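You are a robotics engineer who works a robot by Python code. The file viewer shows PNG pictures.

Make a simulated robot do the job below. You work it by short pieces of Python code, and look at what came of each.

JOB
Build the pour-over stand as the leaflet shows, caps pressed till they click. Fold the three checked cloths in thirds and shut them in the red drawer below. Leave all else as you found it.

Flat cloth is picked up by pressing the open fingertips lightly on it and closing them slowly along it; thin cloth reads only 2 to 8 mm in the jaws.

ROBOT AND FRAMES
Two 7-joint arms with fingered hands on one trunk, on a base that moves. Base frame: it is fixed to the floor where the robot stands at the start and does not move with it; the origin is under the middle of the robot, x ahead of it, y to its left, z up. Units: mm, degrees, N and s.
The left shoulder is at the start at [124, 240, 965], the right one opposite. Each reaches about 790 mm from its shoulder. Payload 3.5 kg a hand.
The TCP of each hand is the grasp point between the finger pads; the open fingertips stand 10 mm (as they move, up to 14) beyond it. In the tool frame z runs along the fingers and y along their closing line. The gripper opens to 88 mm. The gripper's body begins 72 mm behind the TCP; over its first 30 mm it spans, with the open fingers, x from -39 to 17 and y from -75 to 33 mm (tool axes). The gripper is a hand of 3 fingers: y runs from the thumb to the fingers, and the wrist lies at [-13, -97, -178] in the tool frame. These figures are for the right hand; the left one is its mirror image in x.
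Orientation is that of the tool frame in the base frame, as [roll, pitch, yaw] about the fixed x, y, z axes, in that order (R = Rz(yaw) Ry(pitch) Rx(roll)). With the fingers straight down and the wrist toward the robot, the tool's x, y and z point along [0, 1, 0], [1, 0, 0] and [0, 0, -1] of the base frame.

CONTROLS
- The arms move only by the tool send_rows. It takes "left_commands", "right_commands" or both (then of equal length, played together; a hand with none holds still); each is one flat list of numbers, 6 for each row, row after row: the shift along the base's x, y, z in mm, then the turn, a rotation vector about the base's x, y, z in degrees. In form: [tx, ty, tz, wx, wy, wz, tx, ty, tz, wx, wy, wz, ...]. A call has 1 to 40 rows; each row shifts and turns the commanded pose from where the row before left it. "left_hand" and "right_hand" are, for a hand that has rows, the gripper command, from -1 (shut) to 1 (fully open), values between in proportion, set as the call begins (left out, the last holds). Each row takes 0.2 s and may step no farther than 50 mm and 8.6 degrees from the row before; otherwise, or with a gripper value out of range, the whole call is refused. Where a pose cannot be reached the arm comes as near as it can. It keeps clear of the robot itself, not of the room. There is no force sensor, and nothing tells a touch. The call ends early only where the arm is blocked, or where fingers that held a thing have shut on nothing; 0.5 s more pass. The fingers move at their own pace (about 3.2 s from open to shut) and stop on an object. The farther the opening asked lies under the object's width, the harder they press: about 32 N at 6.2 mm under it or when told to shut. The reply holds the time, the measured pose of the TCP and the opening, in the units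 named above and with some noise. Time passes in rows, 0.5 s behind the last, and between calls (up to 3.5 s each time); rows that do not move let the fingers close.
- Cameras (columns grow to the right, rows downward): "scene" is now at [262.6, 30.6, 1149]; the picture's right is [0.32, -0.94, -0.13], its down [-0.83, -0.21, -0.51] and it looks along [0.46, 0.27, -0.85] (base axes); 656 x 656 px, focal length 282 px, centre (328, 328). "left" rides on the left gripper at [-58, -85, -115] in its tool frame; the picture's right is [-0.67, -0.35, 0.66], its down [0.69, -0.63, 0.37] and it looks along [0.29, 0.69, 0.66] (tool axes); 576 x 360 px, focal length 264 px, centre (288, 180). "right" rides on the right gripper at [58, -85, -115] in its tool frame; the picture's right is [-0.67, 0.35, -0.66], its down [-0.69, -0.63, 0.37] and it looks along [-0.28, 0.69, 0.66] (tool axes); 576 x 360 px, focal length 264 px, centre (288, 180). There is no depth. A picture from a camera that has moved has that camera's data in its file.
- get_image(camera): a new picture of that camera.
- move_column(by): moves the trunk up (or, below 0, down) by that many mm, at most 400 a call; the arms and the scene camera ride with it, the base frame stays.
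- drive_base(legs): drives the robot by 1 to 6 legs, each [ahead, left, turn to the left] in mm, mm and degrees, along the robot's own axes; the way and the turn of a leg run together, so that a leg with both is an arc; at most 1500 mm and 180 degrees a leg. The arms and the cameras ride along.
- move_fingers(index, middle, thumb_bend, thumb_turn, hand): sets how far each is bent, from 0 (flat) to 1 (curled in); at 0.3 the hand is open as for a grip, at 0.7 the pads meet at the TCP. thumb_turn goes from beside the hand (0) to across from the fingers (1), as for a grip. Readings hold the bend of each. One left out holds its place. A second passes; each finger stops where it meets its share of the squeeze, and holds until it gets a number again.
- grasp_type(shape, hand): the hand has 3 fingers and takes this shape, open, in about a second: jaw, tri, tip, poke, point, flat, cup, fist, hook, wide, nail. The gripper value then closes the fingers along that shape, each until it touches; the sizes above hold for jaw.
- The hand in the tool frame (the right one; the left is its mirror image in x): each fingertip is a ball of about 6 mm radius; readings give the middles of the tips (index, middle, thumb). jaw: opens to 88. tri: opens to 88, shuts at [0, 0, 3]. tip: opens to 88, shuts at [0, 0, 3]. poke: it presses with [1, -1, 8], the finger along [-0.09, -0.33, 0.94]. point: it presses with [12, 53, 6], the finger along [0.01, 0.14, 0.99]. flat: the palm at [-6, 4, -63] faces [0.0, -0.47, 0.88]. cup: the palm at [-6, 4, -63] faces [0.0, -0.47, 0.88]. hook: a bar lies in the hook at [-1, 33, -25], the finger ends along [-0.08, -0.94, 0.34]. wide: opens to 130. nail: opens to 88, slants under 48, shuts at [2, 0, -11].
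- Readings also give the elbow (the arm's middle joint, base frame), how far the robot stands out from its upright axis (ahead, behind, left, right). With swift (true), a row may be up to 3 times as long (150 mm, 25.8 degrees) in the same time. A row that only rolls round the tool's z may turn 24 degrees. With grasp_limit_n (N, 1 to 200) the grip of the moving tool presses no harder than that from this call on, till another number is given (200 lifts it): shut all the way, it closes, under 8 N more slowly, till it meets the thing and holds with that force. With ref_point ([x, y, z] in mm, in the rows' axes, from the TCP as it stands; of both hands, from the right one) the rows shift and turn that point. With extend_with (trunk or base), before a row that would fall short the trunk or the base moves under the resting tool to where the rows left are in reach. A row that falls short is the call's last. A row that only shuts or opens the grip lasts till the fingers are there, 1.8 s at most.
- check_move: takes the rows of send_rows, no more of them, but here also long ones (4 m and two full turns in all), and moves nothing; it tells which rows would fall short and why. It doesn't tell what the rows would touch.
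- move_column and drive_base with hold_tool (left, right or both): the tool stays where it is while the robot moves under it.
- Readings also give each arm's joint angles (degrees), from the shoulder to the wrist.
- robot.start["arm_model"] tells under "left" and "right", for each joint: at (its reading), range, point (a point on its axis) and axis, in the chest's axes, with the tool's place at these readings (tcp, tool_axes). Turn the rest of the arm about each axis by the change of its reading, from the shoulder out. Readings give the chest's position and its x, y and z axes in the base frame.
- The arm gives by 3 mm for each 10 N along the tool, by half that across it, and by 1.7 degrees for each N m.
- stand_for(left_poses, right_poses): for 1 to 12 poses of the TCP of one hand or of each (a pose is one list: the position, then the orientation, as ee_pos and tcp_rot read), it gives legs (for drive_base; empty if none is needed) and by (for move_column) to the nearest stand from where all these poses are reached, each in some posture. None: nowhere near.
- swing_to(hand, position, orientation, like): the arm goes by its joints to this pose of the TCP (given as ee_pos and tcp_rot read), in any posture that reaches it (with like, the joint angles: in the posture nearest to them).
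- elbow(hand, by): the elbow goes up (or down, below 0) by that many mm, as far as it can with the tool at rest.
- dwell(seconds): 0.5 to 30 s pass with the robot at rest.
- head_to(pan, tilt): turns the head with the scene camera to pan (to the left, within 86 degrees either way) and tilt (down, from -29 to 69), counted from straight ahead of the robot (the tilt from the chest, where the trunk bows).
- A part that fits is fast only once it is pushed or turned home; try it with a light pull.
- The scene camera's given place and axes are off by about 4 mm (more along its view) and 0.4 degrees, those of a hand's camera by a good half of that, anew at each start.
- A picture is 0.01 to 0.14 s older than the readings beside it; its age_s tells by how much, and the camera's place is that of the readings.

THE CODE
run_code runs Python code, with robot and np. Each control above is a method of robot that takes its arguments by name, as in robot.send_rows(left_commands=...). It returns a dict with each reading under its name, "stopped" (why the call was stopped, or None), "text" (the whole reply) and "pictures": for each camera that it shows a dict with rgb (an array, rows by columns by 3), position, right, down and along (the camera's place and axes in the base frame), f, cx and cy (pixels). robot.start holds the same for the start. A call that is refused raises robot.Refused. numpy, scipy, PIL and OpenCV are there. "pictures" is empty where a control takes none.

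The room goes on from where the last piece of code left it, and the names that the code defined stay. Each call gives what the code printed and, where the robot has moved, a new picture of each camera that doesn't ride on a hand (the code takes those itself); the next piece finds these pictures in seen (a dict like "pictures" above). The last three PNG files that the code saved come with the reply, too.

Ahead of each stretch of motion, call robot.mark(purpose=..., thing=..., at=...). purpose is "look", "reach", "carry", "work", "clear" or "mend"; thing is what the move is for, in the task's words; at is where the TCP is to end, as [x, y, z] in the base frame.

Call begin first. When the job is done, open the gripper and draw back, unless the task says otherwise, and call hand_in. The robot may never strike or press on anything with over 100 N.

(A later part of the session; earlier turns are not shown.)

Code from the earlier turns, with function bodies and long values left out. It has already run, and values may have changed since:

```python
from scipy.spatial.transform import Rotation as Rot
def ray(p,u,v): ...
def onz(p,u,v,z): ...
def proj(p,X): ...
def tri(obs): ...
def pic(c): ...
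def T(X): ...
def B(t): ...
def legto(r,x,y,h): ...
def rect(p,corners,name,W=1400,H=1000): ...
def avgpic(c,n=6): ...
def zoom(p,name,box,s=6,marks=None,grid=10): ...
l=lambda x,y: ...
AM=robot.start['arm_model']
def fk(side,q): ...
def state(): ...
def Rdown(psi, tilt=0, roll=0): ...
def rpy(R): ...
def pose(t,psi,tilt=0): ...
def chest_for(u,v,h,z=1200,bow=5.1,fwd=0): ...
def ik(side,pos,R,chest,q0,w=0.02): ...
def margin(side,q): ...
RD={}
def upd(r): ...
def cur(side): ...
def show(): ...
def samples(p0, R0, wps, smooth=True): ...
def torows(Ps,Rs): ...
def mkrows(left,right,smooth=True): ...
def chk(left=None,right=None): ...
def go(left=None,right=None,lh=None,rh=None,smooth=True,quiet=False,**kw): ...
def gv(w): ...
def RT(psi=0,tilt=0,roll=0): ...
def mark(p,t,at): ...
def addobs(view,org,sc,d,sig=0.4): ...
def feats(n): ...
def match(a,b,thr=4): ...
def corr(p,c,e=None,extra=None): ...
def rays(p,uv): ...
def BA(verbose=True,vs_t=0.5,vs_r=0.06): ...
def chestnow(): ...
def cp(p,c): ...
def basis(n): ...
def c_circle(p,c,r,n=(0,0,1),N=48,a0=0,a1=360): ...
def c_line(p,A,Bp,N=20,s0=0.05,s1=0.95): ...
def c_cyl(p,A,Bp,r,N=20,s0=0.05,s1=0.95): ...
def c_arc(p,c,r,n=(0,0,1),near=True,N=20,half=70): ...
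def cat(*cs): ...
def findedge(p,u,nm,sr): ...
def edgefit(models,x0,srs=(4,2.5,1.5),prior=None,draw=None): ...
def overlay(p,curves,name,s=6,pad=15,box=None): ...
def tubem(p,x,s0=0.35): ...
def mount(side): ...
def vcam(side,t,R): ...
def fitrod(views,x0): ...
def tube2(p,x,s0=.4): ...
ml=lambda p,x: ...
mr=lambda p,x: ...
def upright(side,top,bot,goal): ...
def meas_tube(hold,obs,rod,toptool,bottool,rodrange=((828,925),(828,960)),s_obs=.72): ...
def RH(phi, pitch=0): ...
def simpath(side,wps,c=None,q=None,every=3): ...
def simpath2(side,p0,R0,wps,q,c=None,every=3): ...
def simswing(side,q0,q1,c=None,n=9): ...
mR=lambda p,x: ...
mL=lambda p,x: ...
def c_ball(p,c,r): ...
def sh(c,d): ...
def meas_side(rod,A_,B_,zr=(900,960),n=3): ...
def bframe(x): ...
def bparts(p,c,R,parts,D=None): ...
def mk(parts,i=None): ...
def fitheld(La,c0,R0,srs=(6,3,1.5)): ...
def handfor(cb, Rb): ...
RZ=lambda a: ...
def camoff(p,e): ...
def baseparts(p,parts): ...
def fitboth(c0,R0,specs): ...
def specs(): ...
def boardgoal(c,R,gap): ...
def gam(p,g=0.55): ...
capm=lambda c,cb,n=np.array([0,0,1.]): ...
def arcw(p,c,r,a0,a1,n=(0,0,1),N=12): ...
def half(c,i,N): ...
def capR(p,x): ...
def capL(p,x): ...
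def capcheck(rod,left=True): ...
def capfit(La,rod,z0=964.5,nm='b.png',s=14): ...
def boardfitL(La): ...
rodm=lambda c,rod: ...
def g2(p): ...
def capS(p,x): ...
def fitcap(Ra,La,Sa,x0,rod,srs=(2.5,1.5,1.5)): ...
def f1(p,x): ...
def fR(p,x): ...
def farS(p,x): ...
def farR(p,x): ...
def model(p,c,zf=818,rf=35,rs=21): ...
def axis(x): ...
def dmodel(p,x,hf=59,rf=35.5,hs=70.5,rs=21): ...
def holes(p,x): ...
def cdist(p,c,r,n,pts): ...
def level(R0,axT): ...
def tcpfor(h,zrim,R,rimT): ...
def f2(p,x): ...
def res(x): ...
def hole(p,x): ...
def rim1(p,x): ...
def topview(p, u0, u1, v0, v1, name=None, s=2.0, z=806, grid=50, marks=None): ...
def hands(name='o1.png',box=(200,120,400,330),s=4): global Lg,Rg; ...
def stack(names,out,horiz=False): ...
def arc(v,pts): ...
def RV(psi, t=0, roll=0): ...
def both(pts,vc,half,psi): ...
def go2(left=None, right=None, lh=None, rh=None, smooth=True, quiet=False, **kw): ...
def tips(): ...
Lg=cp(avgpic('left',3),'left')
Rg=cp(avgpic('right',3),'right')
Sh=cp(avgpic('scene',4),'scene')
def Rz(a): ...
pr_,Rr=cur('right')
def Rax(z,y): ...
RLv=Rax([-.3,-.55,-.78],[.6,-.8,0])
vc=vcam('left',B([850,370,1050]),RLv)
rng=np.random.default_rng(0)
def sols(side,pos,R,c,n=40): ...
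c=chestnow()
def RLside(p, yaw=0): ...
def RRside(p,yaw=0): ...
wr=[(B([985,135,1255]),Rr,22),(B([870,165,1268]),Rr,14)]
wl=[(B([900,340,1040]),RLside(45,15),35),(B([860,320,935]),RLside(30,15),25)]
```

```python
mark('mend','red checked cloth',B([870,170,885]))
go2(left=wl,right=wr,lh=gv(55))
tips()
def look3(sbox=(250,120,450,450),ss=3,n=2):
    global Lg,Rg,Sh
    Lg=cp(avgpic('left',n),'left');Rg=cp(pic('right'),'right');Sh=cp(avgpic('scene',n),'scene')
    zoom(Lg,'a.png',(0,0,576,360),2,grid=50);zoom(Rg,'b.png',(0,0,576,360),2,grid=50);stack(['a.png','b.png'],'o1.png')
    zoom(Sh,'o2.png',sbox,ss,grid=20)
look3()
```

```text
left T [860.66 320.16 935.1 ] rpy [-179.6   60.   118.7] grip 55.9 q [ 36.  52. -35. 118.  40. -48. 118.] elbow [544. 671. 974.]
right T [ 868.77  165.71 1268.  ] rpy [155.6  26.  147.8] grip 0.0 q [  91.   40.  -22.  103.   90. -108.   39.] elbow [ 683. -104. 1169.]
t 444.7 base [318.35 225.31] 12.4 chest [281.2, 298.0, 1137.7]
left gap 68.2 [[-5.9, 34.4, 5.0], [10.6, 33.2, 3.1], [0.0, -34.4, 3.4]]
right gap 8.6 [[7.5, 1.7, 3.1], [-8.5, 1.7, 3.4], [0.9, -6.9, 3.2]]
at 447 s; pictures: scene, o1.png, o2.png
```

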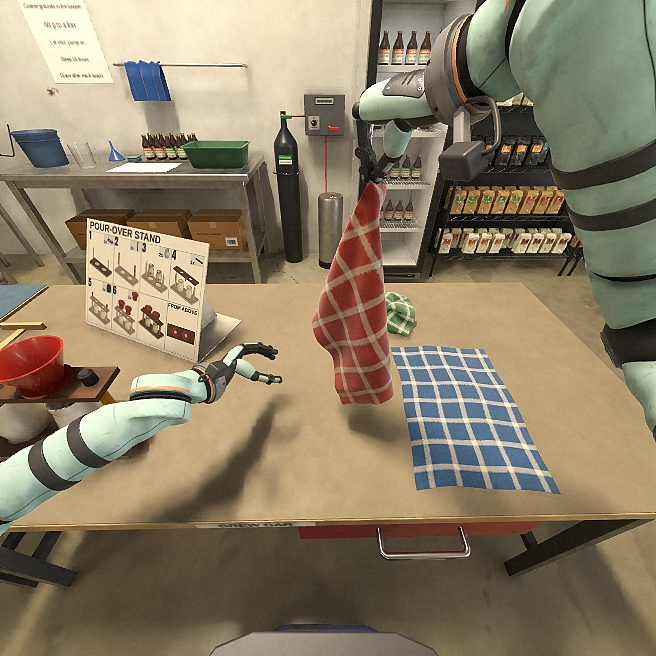

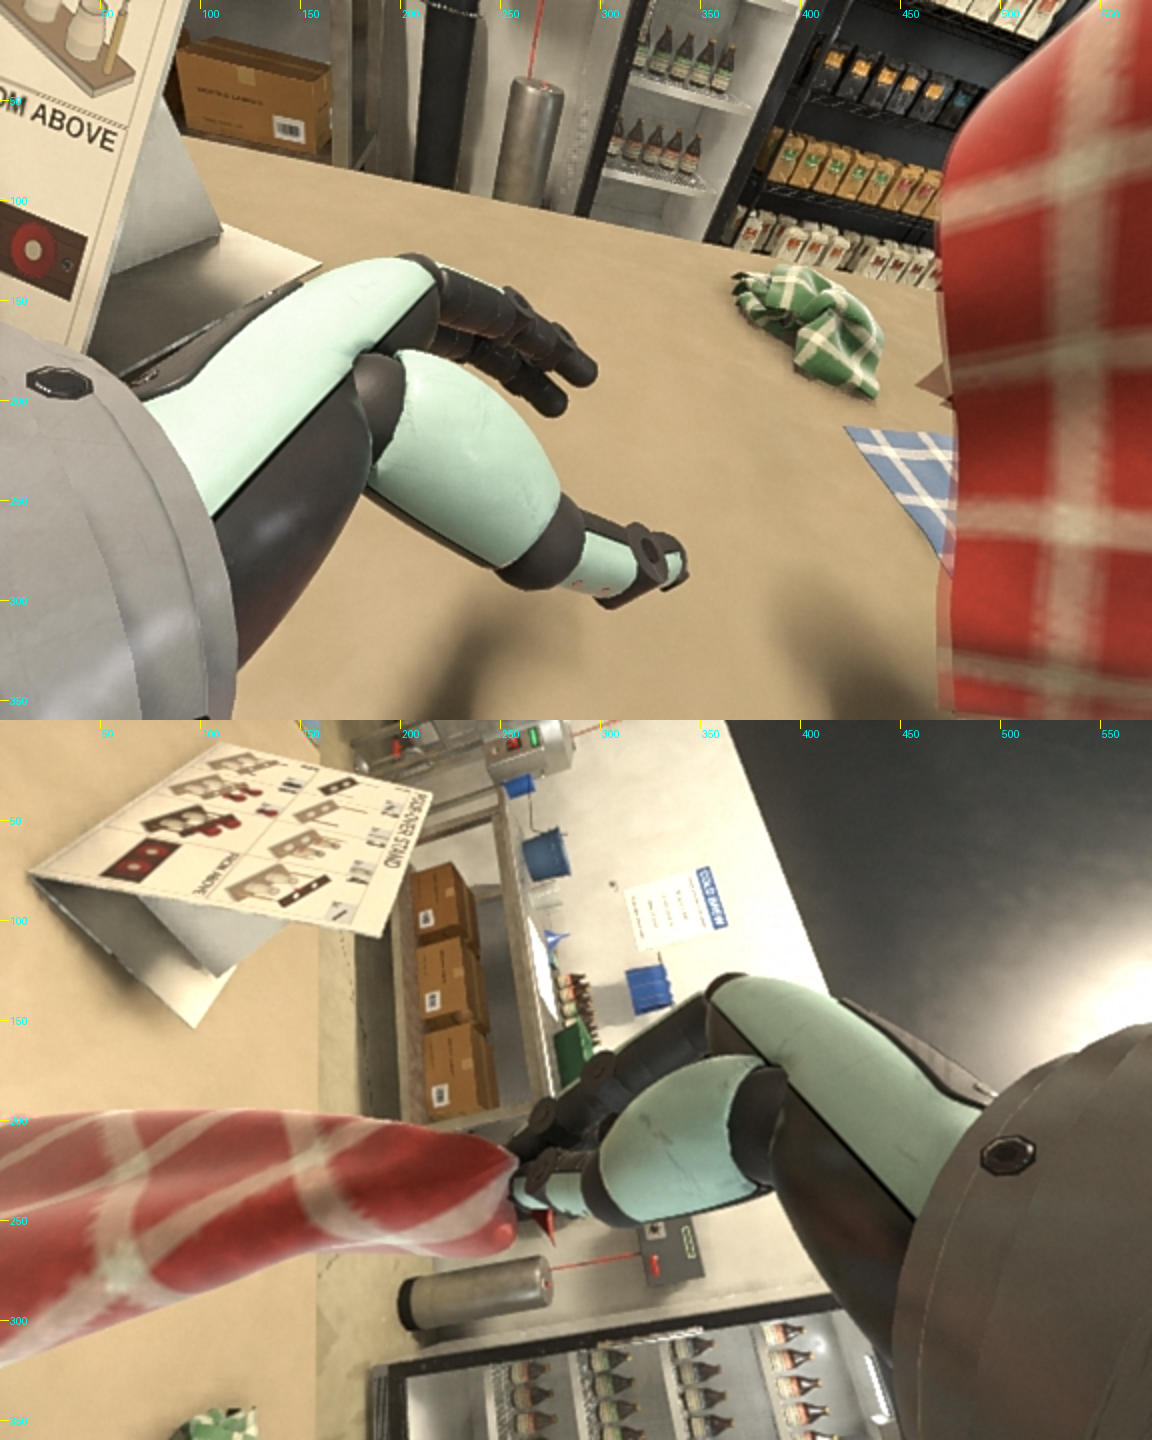

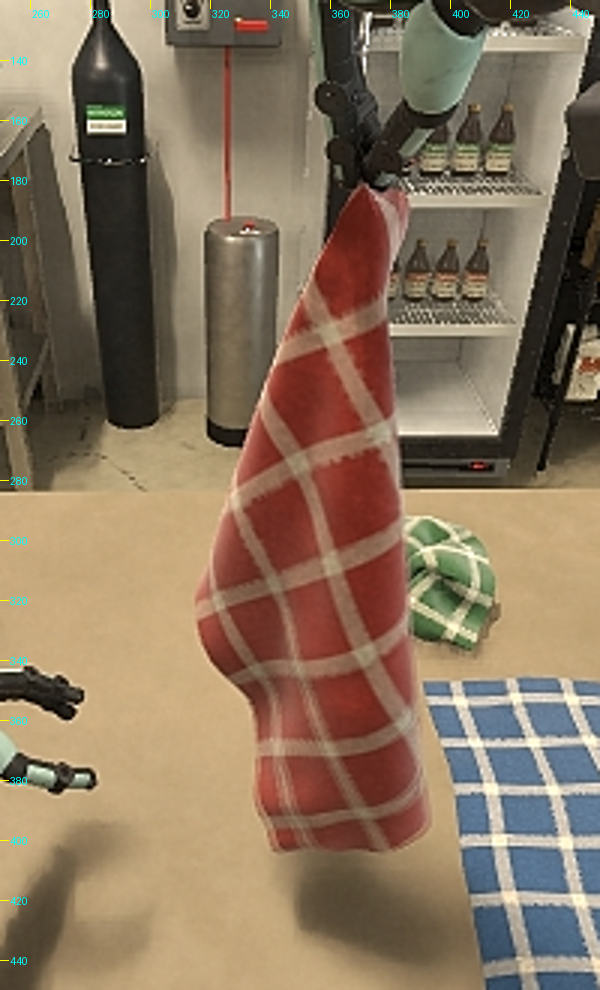

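```python
zoom(Sh,'o1.png',(305,300,405,420),10,grid=10)
zoom(Lg,'o2.png',(420,0,576,360),4,grid=20)
def epi(p1,uv,p2,zs):
    return [(z,T(onz(p1,*uv,z)).round(0).tolist(),proj(p2,onz(p1,*uv,z)).round(0).tolist()) for z in zs]
print(epi(Sh,(341,404),Lg,(840,860,880,900)))
for uv in [(541,260),(543,180),(543,85),(540,345),(458,192),(470,257),(469,335)]:
    o,d=ray(Lg,*uv);print(uv,[(T(o+d*t).round(0).tolist(),proj(Sh,o+d*t).round(0).tolist()) for t in (200,240,280,320)])
```

```text
[(840, [838.0, 191.0, 840.0], [421.0, 340.0]), (860, [824.0, 193.0, 860.0], [443.0, 349.0]), (880, [811.0, 194.0, 880.0], [471.0, 359.0]), (900, [797.0, 195.0, 900.0], [507.0, 373.0])]
(541, 260) [([830.0, 199.0, 962.0], [339.0, 368.0]), ([844.0, 165.0, 946.0], [357.0, 368.0]), ([858.0, 131.0, 930.0], [373.0, 368.0]), ([872.0, 97.0, 914.0], [388.0, 368.0])]
(543, 180) [([858.0, 200.0, 995.0], [338.0, 344.0]), ([877.0, 167.0, 985.0], [356.0, 341.0]), ([897.0, 133.0, 975.0], [372.0, 337.0]), ([917.0, 100.0, 966.0], [386.0, 334.0])]
(543, 85) [([886.0, 213.0, 1035.0], [331.0, 317.0]), ([911.0, 182.0, 1033.0], [348.0, 309.0]), ([936.0, 151.0, 1032.0], [363.0, 302.0]), ([961.0, 120.0, 1030.0], [377.0, 295.0])]
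(540, 345) [([799.0, 204.0, 934.0], [336.0, 392.0]), ([807.0, 172.0, 913.0], [354.0, 395.0]), ([815.0, 139.0, 891.0], [370.0, 399.0]), ([823.0, 106.0, 869.0], [385.0, 402.0])]
(458, 192) [([875.0, 223.0, 967.0], [326.0, 348.0]), ([898.0, 194.0, 952.0], [340.0, 346.0]), ([921.0, 165.0, 937.0], [353.0, 343.0]), ([944.0, 136.0, 921.0], [365.0, 341.0])]
(470, 257) [([845.0, 218.0, 942.0], [329.0, 369.0]), ([862.0, 187.0, 922.0], [344.0, 370.0]), ([879.0, 157.0, 901.0], [357.0, 370.0]), ([896.0, 127.0, 881.0], [370.0, 370.0])]
(469, 335) [([811.0, 223.0, 915.0], [326.0, 393.0]), ([822.0, 194.0, 889.0], [341.0, 396.0]), ([832.0, 165.0, 864.0], [355.0, 399.0]), ([843.0, 136.0, 838.0], [367.0, 402.0])]
at 447 s; pictures: o1.png, o2.png
```

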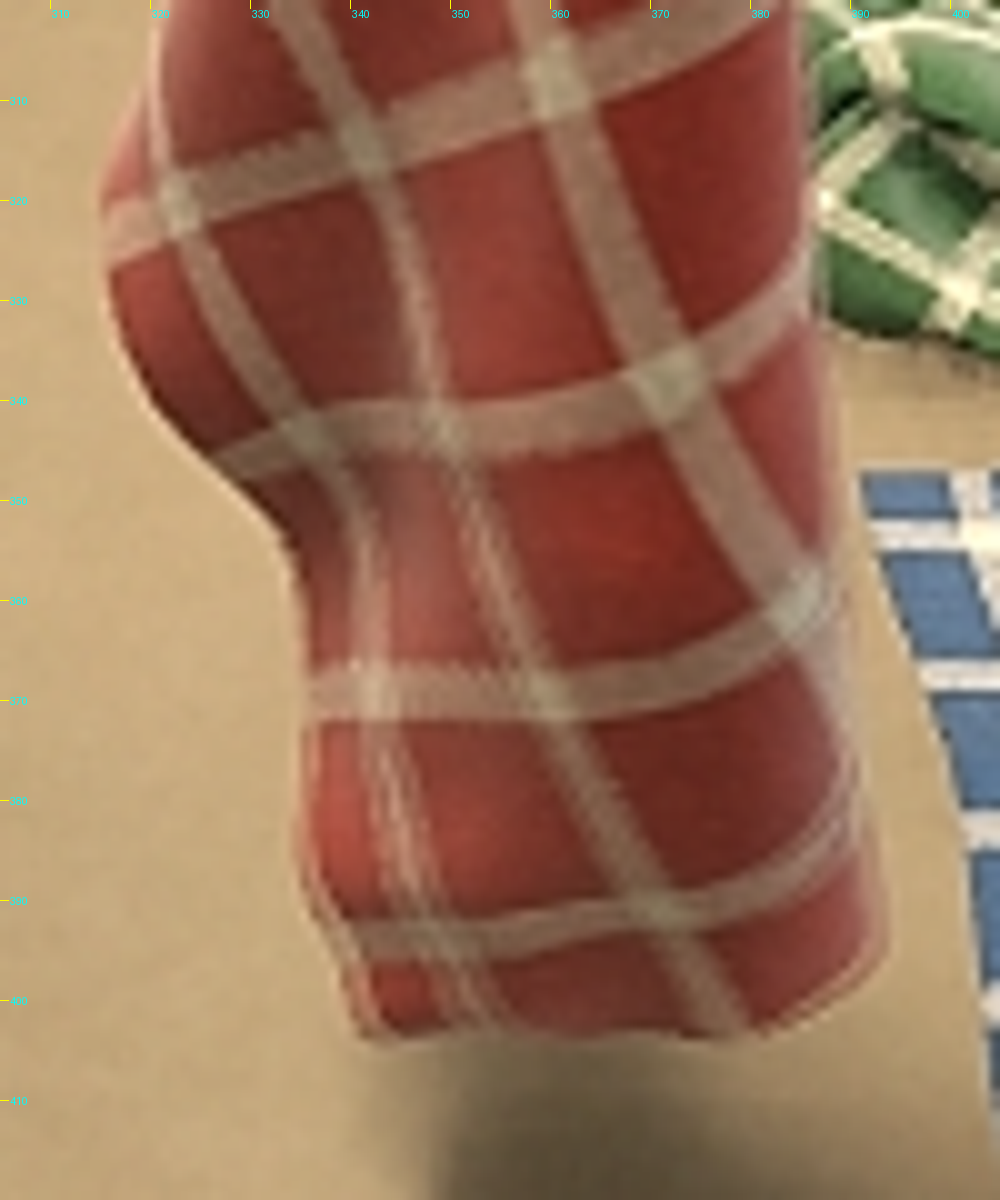

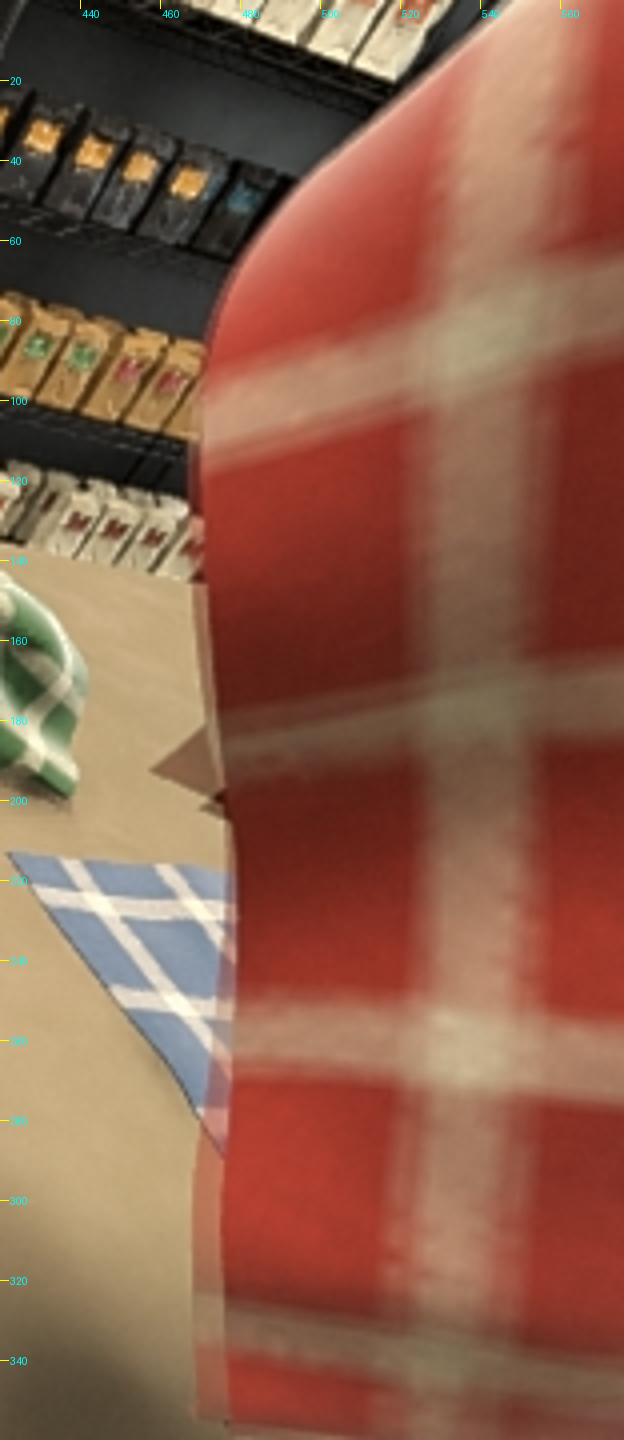

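```python
pr_,Rr=cur('right')
wr=[(B([800,165,1262]),Rz(55)@Rr,8,4)]
RLv=RLside(25,-30);pL=B([915,330,1030])
wl=[(pL,RLv,12,5)]
chk(left=wl,right=wr);simpath('left',wl,every=20);simpath('right',wr,every=20)
vc=vcam('left',pL,RLv);print(T(vc['position']),[proj(vc,B([800,165,z])).round(0) for z in (870,930,1030,1100)])
```

```text
14 every row is in reach
left fingertips at the last pose, as now bent (base frame): [[847.0, 513.0, 1034.0], [849.0, 520.0, 1020.0], [783.0, 536.0, 1029.0]]
right fingertips at the last pose, as now bent (base frame): [[735.0, 341.0, 1257.0], [749.0, 347.0, 1264.0], [744.0, 338.0, 1257.0]]
0 [861. 320. 935.] [ 37.  52. -36. 117.  40. -47. 118.] 0.0 elb [545. 670. 974.] wr [ 725.  449. 1013.]
10 [ 915.  330. 1030.] [ 64.  46. -33.  67. 144. -76.  30.] 0.0 elb [ 645.  612. 1047.] wr [ 914.  523. 1094.]
0 [ 869.  166. 1268.] [  91.   39.  -22.  102.   89. -107.   38.] 0.0 elb [ 683. -102. 1166.] wr [ 724.   82. 1383.]
14 [ 800.  165. 1262.] [  84.   35.   -6.   91.  137. -111.   -7.] 0.0 elb [ 683. -102. 1128.] wr [ 786.   -1. 1377.]
[ 881.09  442.4  1131.15] [array([400., 320.]), array([430., 294.]), array([499., 233.]), array([570., 171.])]
at 448 s; pictures: scene
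```

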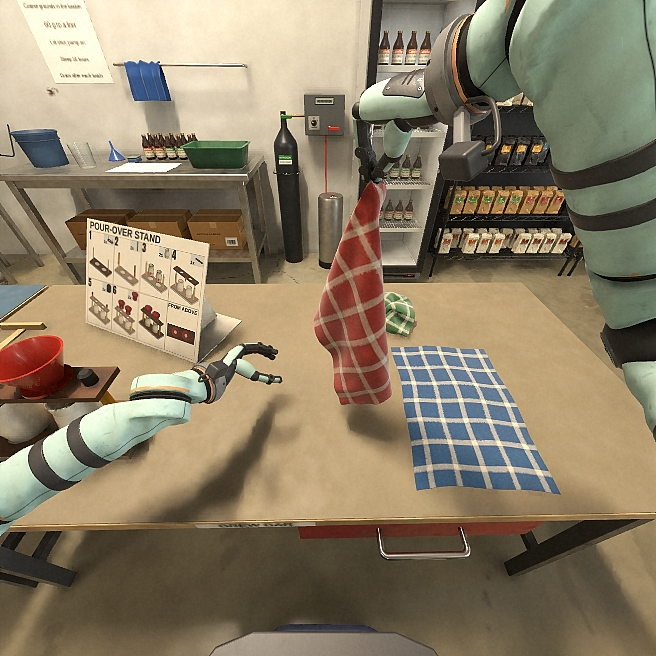

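```python
wl=[(B([900,310,1020]),RLv,12,5)]
go2(left=wl,right=wr)
r=upd(robot.dwell(seconds=2))
tips();look3((250,150,450,480),3,n=1)
```

```text
left T [ 900.47  309.87 1020.3 ] rpy [-179.8   65.    73.3] grip 55.9 q [ 65.  50. -43.  75. 147. -64.  27.] elbow [ 639.  629. 1060.]
right T [ 798.52  165.62 1261.9 ] rpy [ 155.3   25.8 -157. ] grip 0.0 q [  84.   37.   -7.   92.  138. -109.   -7.] elbow [ 681. -107. 1131.]
t 452.1 base [318.35 225.31] 12.4 chest [281.6, 298.0, 1138.7]
left gap 68.2 [[-5.9, 34.4, 5.0], [10.6, 33.2, 3.1], [0.0, -34.4, 3.4]]
right gap 7.5 [[8.7, 0.5, 2.8], [-8.5, 1.7, 3.4], [0.2, -6.4, 2.5]]
at 456 s; pictures: scene, o1.png, o2.png
```

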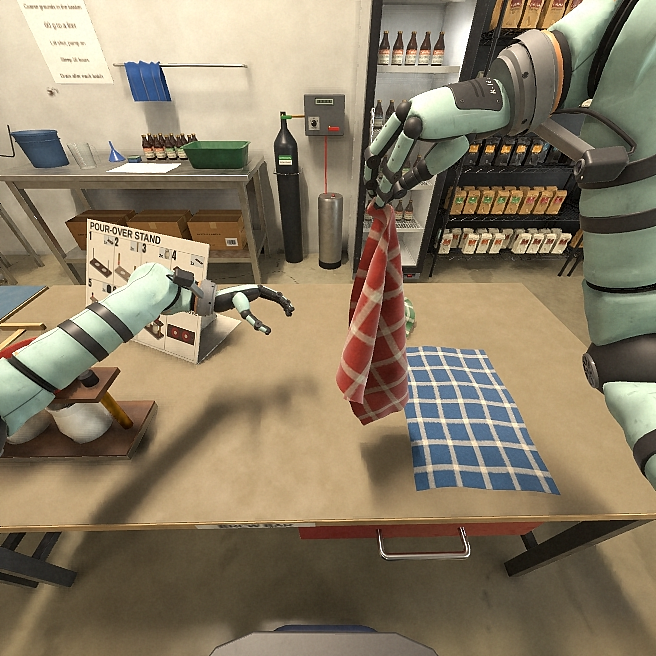

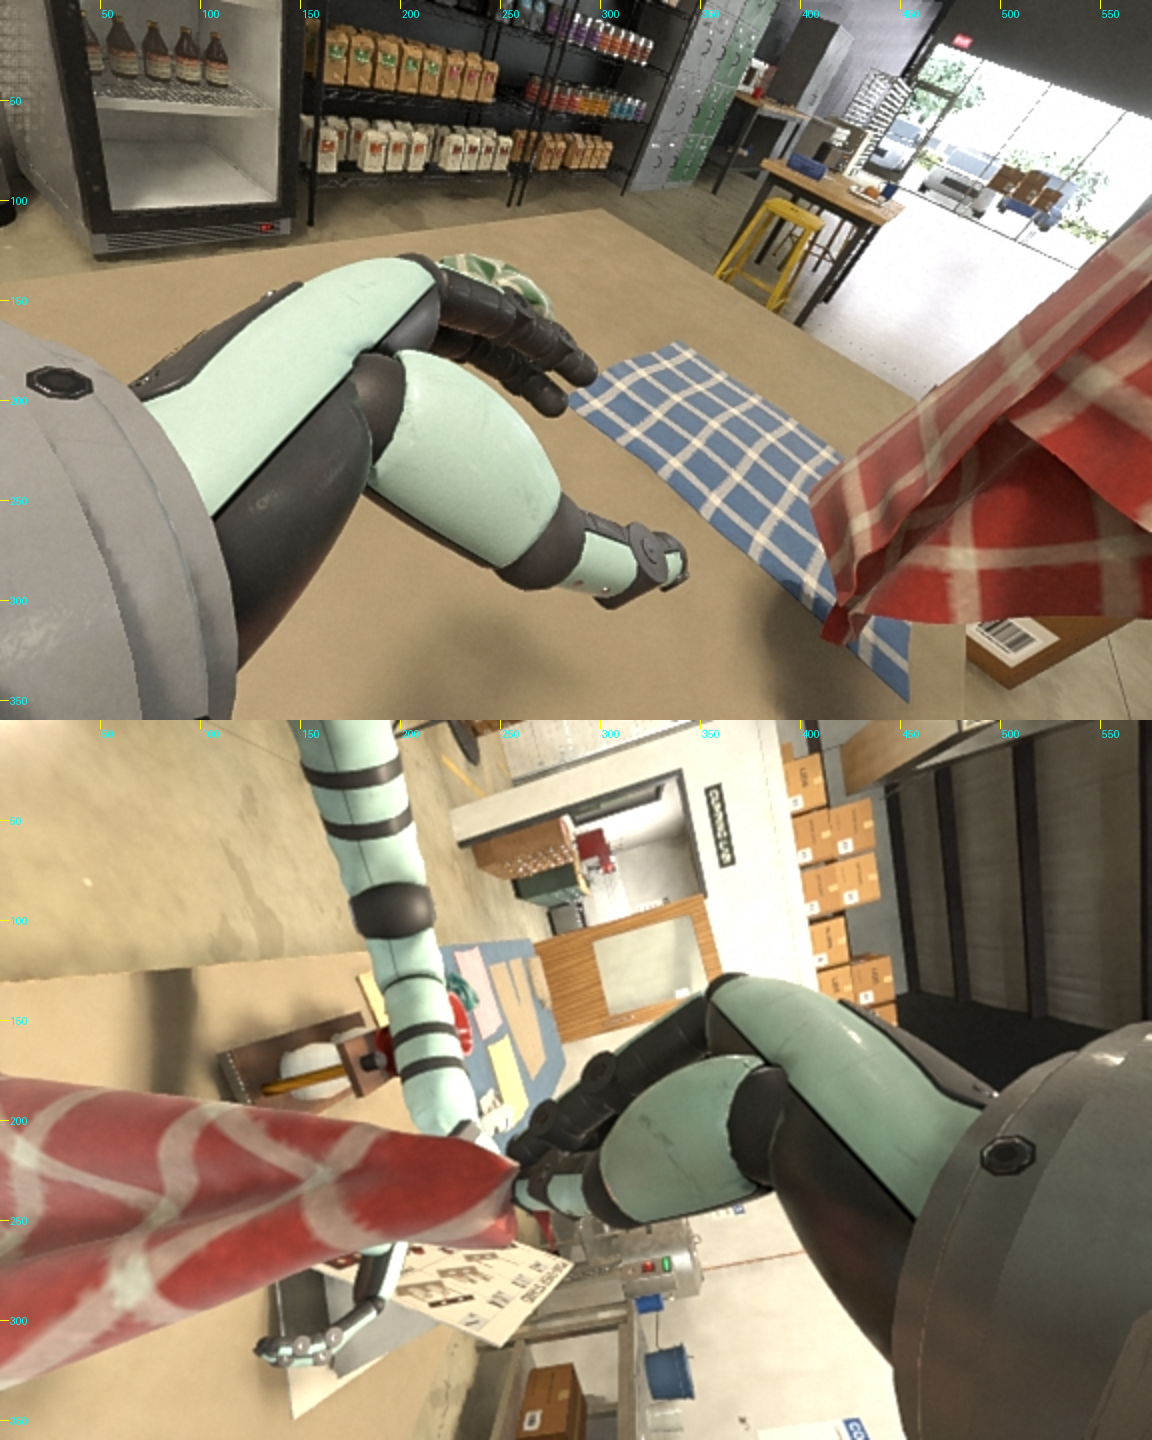

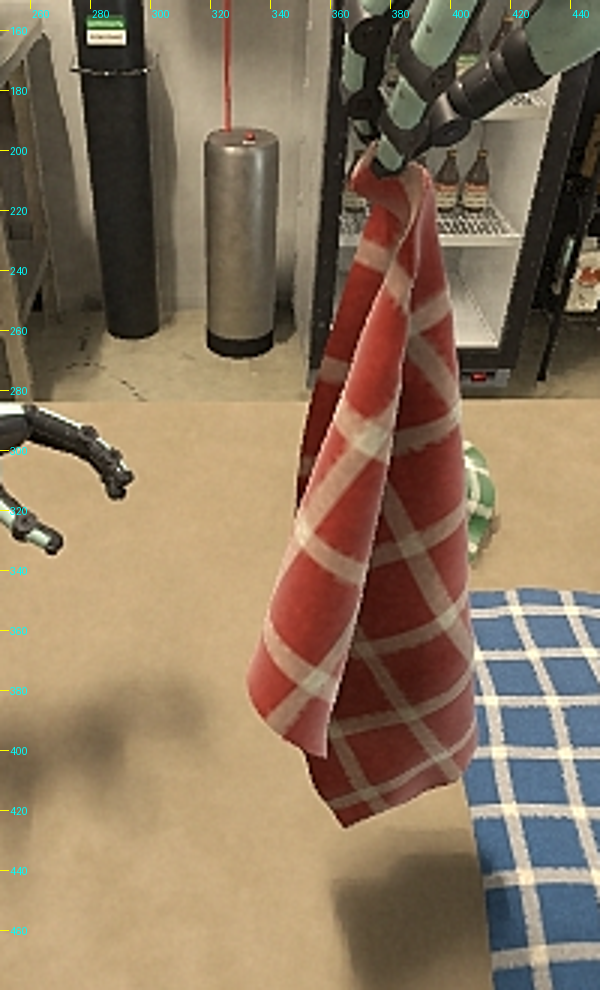

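```python
fr=[]
for i in range(4):
    a=cp(pic('left'),'left');b=cp(pic('scene'),'scene');fr.append((a,b))
    zoom(a,f'a{i}.png',(390,90,576,360),2,grid=50);zoom(b,f'b{i}.png',(310,170,434,440),3,grid=20)
stack([f'a{i}.png' for i in range(4)],'c.png',True);stack([f'b{i}.png' for i in range(4)],'d.png',True);stack(['c.png','d.png'],'o1.png')
zoom(fr[-1][0],'o2.png',(390,90,576,360),5,grid=20)
```

```text
at 456 s; pictures: o1.png, o2.png
```

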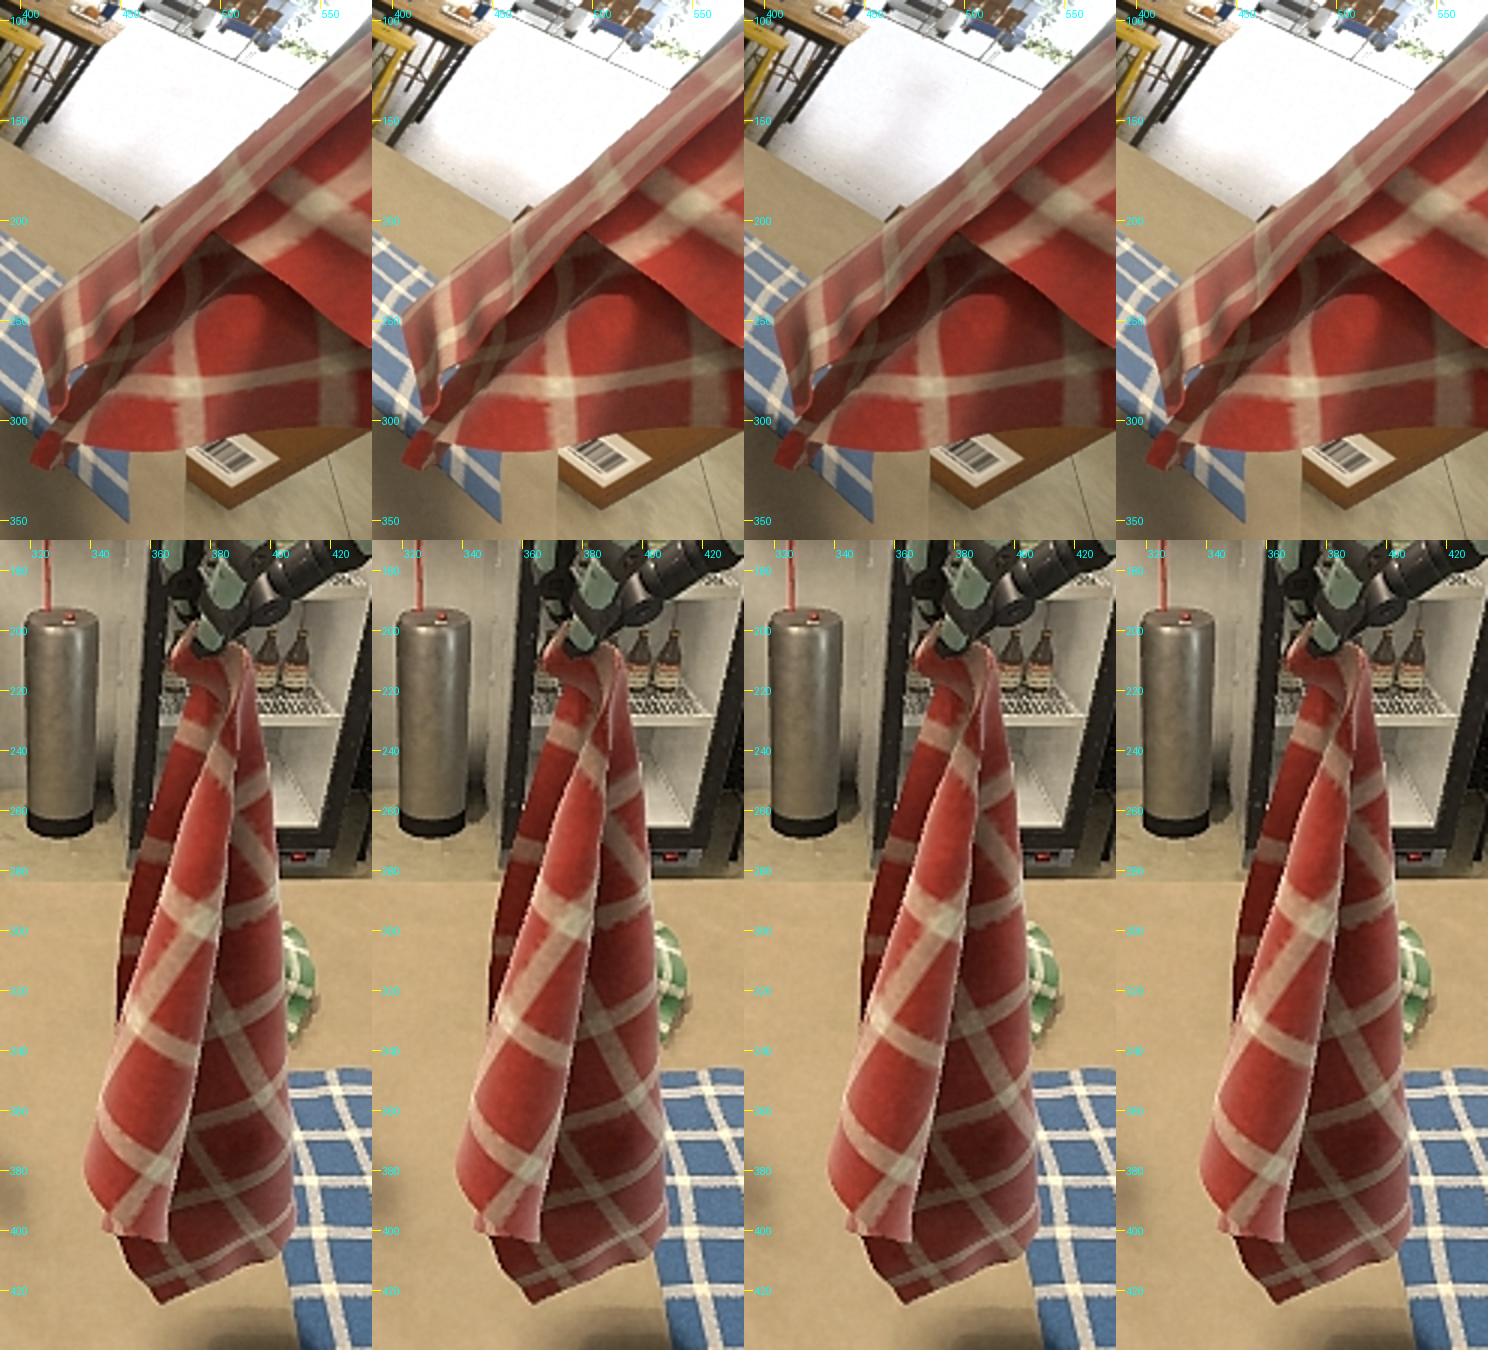

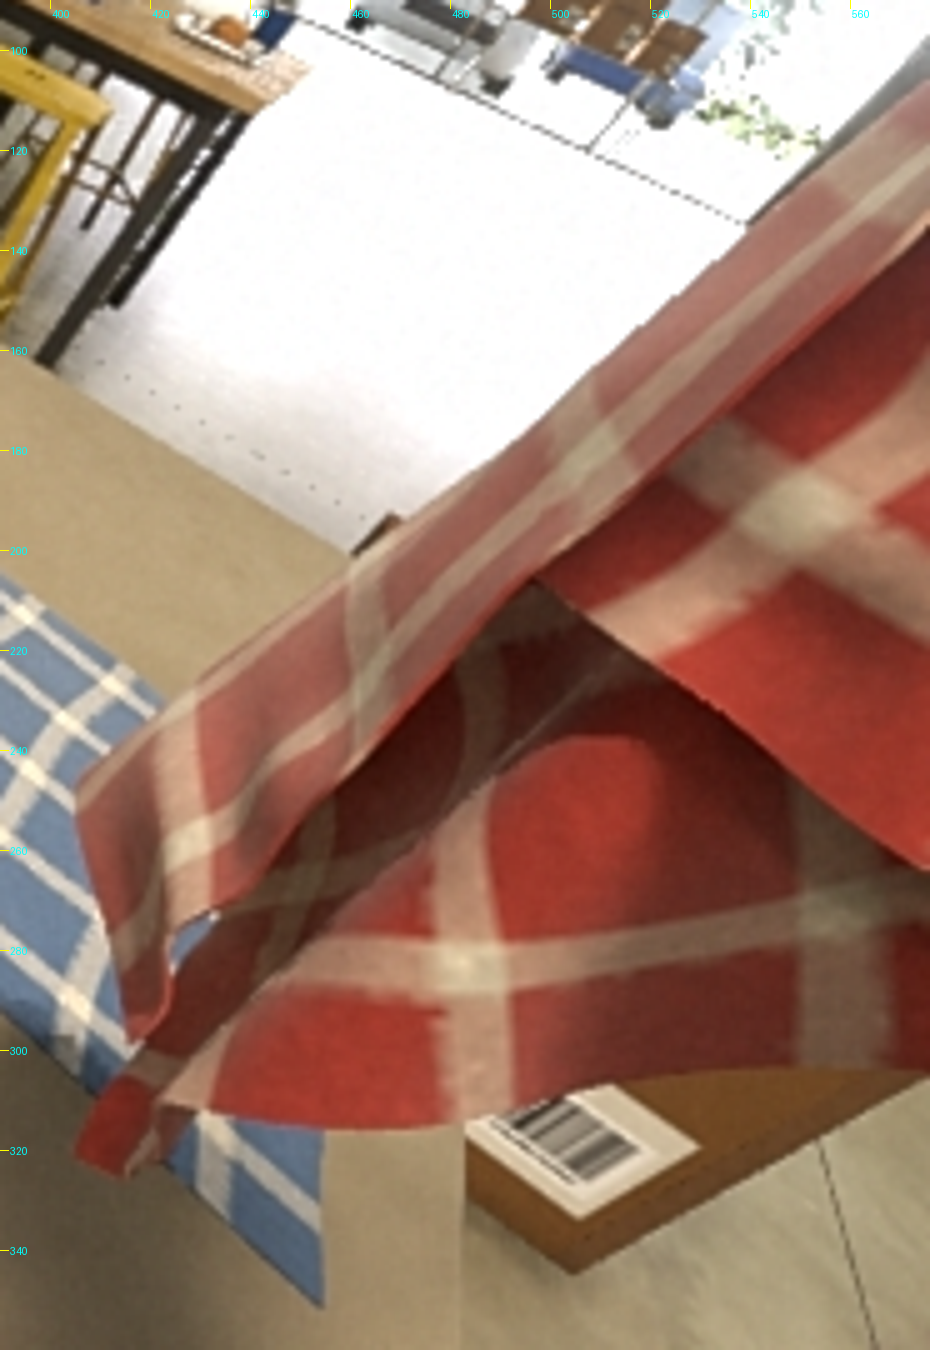

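```python
Lg,Sh=fr[-1];pA=cur('right')[0];print(T(pA))
X,e=tri([(Lg,405,321),(Sh,363.5,424.5)]);print('D',T(X),e,np.linalg.norm(X-pA))
X,e=tri([(Lg,415,325),(Sh,363.5,424.5)]);print('D2',T(X),e,np.linalg.norm(X-pA))
def along(p,uv,p2,ts):
    o,d=ray(p,*uv);print(uv)
    for t in ts: X=o+d*t;print('   ',t,T(X).round(0),'dist',round(np.linalg.norm(X-pA)),proj(p2,X).round(0))
along(Lg,(415,298),Sh,(300,330,360,390))
along(Lg,(427,260),Sh,(300,330,360,390))
along(Lg,(405,248),Sh,(330,360,390,420))
along(Lg,(548,193),Sh,(240,260,280,300,320))
along(Lg,(496,205),Sh,(240,260,280,300,320))
along(Lg,(484,284),Sh,(280,300,320,340))
along(Lg,(507,182),Sh,(260,280,300,320))
zoom(Sh,'o1.png',(325,190,420,435),6,grid=10)
```

```text
[ 798.2   166.01 1262.3 ]
D [779.75 150.22 865.01] [[0.4, 3.2], [1.0, -1.5]] 398.0343268248435
D2 [772.53 152.85 874.53] [[0.2, 1.5], [0.5, -0.7]] 388.8454794825346
(415, 298)
    300 [804. 193. 939.] dist 325 [343. 388.]
    330 [798. 170. 920.] dist 342 [355. 397.]
    360 [792. 147. 902.] dist 361 [368. 406.]
    390 [786. 124. 884.] dist 381 [379. 414.]
(427, 260)
    300 [815. 170. 967.] dist 296 [356. 373.]
    330 [810. 145. 952.] dist 311 [370. 381.]
    360 [805. 120. 936.] dist 329 [383. 389.]
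    390 [800.  95. 921.] dist 349 [397. 396.]
(405, 248)
    330 [834. 144. 947.] dist 318 [368. 372.]
    360 [830. 119. 931.] dist 336 [381. 379.]
    390 [827.  94. 915.] dist 355 [394. 386.]
    420 [824.  68. 900.] dist 376 [406. 392.]
(548, 193)
    240 [ 799.  197. 1078.] dist 187 [344. 332.]
    260 [ 793.  178. 1074.] dist 189 [357. 336.]
    280 [ 787.  159. 1071.] dist 192 [370. 341.]
    300 [ 782.  140. 1067.] dist 198 [384. 345.]
    320 [ 776.  121. 1063.] dist 205 [397. 350.]
(496, 205)
    240 [ 815.  198. 1055.] dist 211 [342. 336.]
    260 [ 810.  179. 1049.] dist 214 [354. 341.]
    280 [ 806.  161. 1044.] dist 219 [366. 345.]
    300 [ 802.  142. 1038.] dist 225 [378. 350.]
    320 [ 797.  123. 1033.] dist 234 [390. 354.]
(484, 284)
    280 [778. 190. 992.] dist 272 [346. 381.]
    300 [772. 174. 983.] dist 280 [357. 387.]
    320 [766. 157. 974.] dist 290 [367. 394.]
    340 [759. 140. 965.] dist 301 [378. 401.]
(507, 182)
    260 [ 815.  174. 1067.] dist 196 [358. 330.]
    280 [ 811.  155. 1063.] dist 200 [371. 334.]
    300 [ 807.  136. 1058.] dist 206 [383. 338.]
    320 [ 803.  116. 1054.] dist 214 [396. 341.]
at 456 s; pictures: o1.png
```

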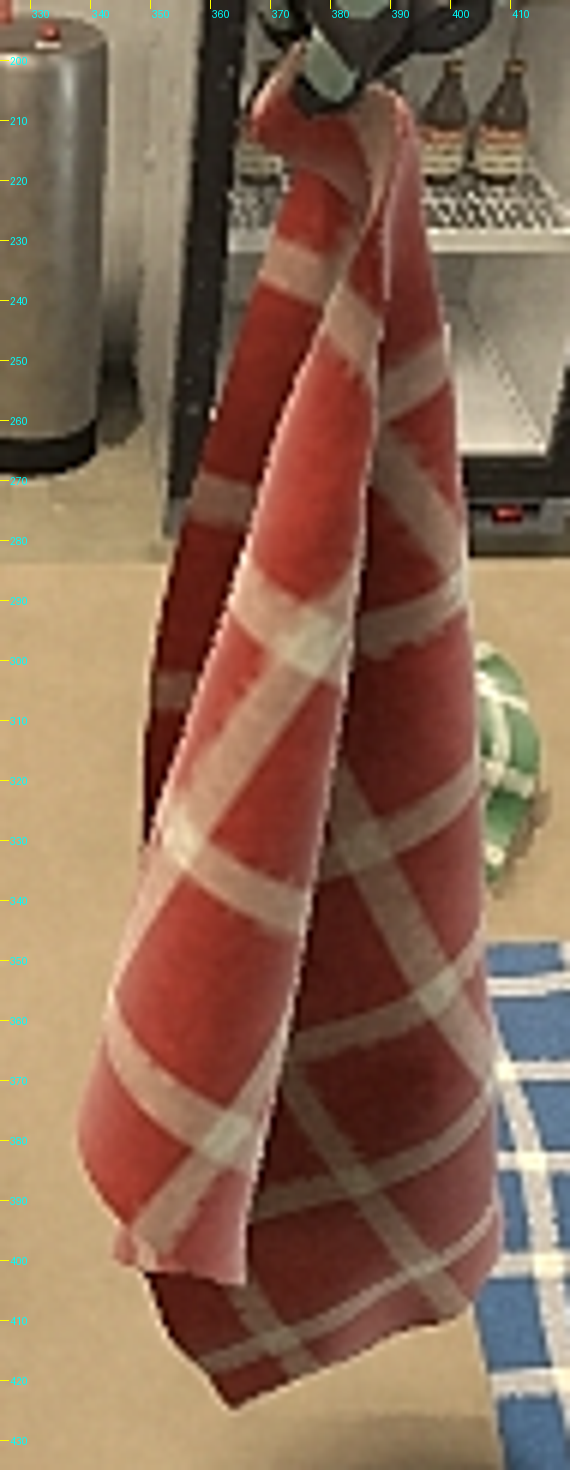

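```python
RLd=RLside(22,0)
wl=[(B([830,285,940]),RLside(22,-12),22),(B([778,215,912]),RLd,18)]
chk(left=wl+[(B([775,146,888]),RLd,15)]);simpath('left',wl+[(B([775,146,888]),RLd,15)],every=4)
go2(left=wl,lh=gv(46))
look3((300,300,450,480),5,n=1)
```

```text
16 every row is in reach
left fingertips at the last pose, as now bent (base frame): [[756.0, 320.0, 891.0], [753.0, 326.0, 877.0], [689.0, 307.0, 886.0]]
0 [ 901.  310. 1020.] [ 65.  50. -43.  73. 147. -65.  26.] 0.0 elb [ 641.  624. 1058.] wr [ 900.  502. 1084.]
4 [844. 290. 956.] [ 51.  58. -49. 101. 123. -28.  33.] 0.0 elb [ 586.  674. 1031.] wr [ 796.  479. 1013.]
8 [804. 250. 926.] [ 37.  48. -41. 114.  63. -29.  83.] 0.0 elb [549. 655. 961.] wr [725. 429. 981.]
12 [777. 201. 907.] [ 27.  31. -36. 118.  41. -43.  96.] 0.0 elb [512. 592. 888.] wr [681. 371. 962.]
16 [775. 146. 888.] [ 28.  20. -40. 112.  33. -44.  96.] 0.0 elb [512. 538. 867.] wr [678. 316. 943.]
left T [778.46 214.44 912.2 ] rpy [-179.2   67.8  103.9] grip 46.0 q [ 30.  37. -39. 121.  39. -41. 102.] elbow [522. 617. 908.]
right T [ 798.23  165.69 1262.3 ] rpy [ 155.3   25.8 -157.1] grip 0.0 q [  84.   37.   -7.   92.  138. -109.   -7.] elbow [ 681. -107. 1131.]
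t 459.3 base [318.35 225.31] 12.4 chest [281.1, 297.5, 1138.1]
at 459 s; pictures: scene, o1.png, o2.png
```

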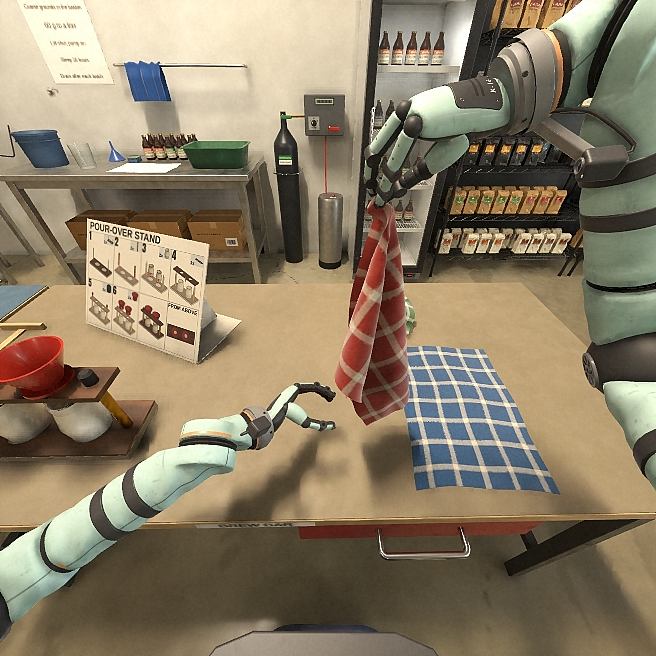

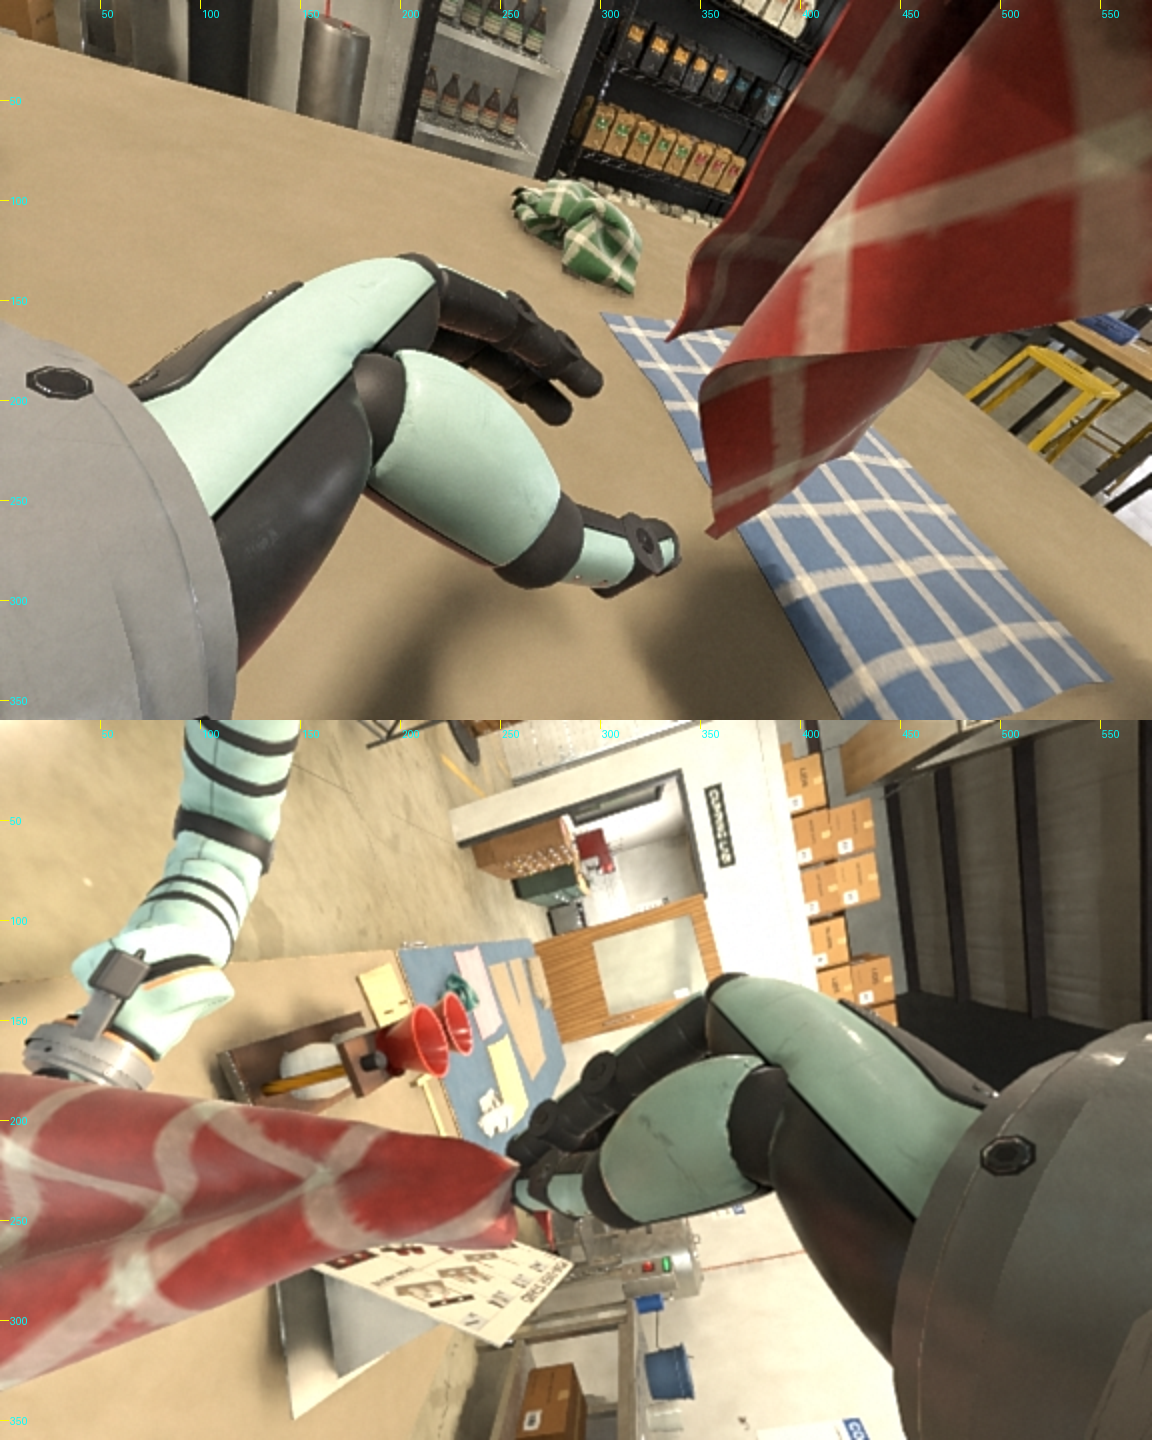

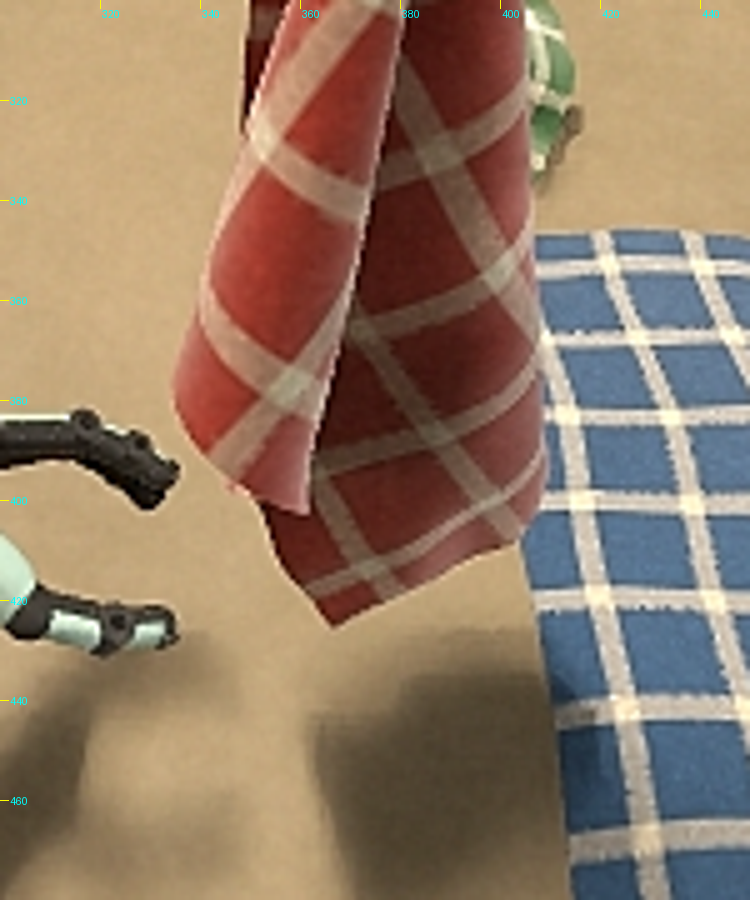

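```python
for nm,a,b in (('D',(357,269),(366.5,425.5)),('E',(333,171),(345.5,398)),('cross D',(396,238),(376,414))):
    X,e=tri([(Lg,*a),(Sh,*b)]);print(nm,T(X),e,np.linalg.norm(X-pA))
L1=fr[-1][0]
for nm,a,b in (('D',(357,269),(410,323)),('E',(333,171),(415,298)),('E cross',(378,124),(427,260)),('edge bend',(351,190),(423,311))):
    X,e=tri([(Lg,*a),(L1,*b)]);print(nm,T(X),e,np.linalg.norm(X-pA))
zoom(Lg,'o1.png',(300,40,520,290),5,grid=20)
```

```text
D [770.62 148.06 871.86] [[0.2, 1.2], [-0.0, -0.5]] 391.8269618710778
E [793.44 191.78 935.86] [[5.8, 11.4], [-2.0, -4.1]] 327.4884400747649
cross D [770.95 134.53 907.75] [[0.1, 0.3], [-0.0, -0.1]] 356.9829528607946
D [775.09 141.63 864.9 ] [[-1.3, 0.7], [0.6, -0.8]] 398.8177214240601
E [803.9  190.59 936.87] [[0.1, -0.1], [-0.1, 0.1]] 326.40761143862636
E cross [814.47 168.27 968.49] [[-3.4, 2.0], [2.1, -1.5]] 294.2679115704512
edge bend [790.   185.17 930.89] [[-5.3, 2.8], [2.7, -2.7]] 332.0640187855674
at 459 s; pictures: o1.png
```

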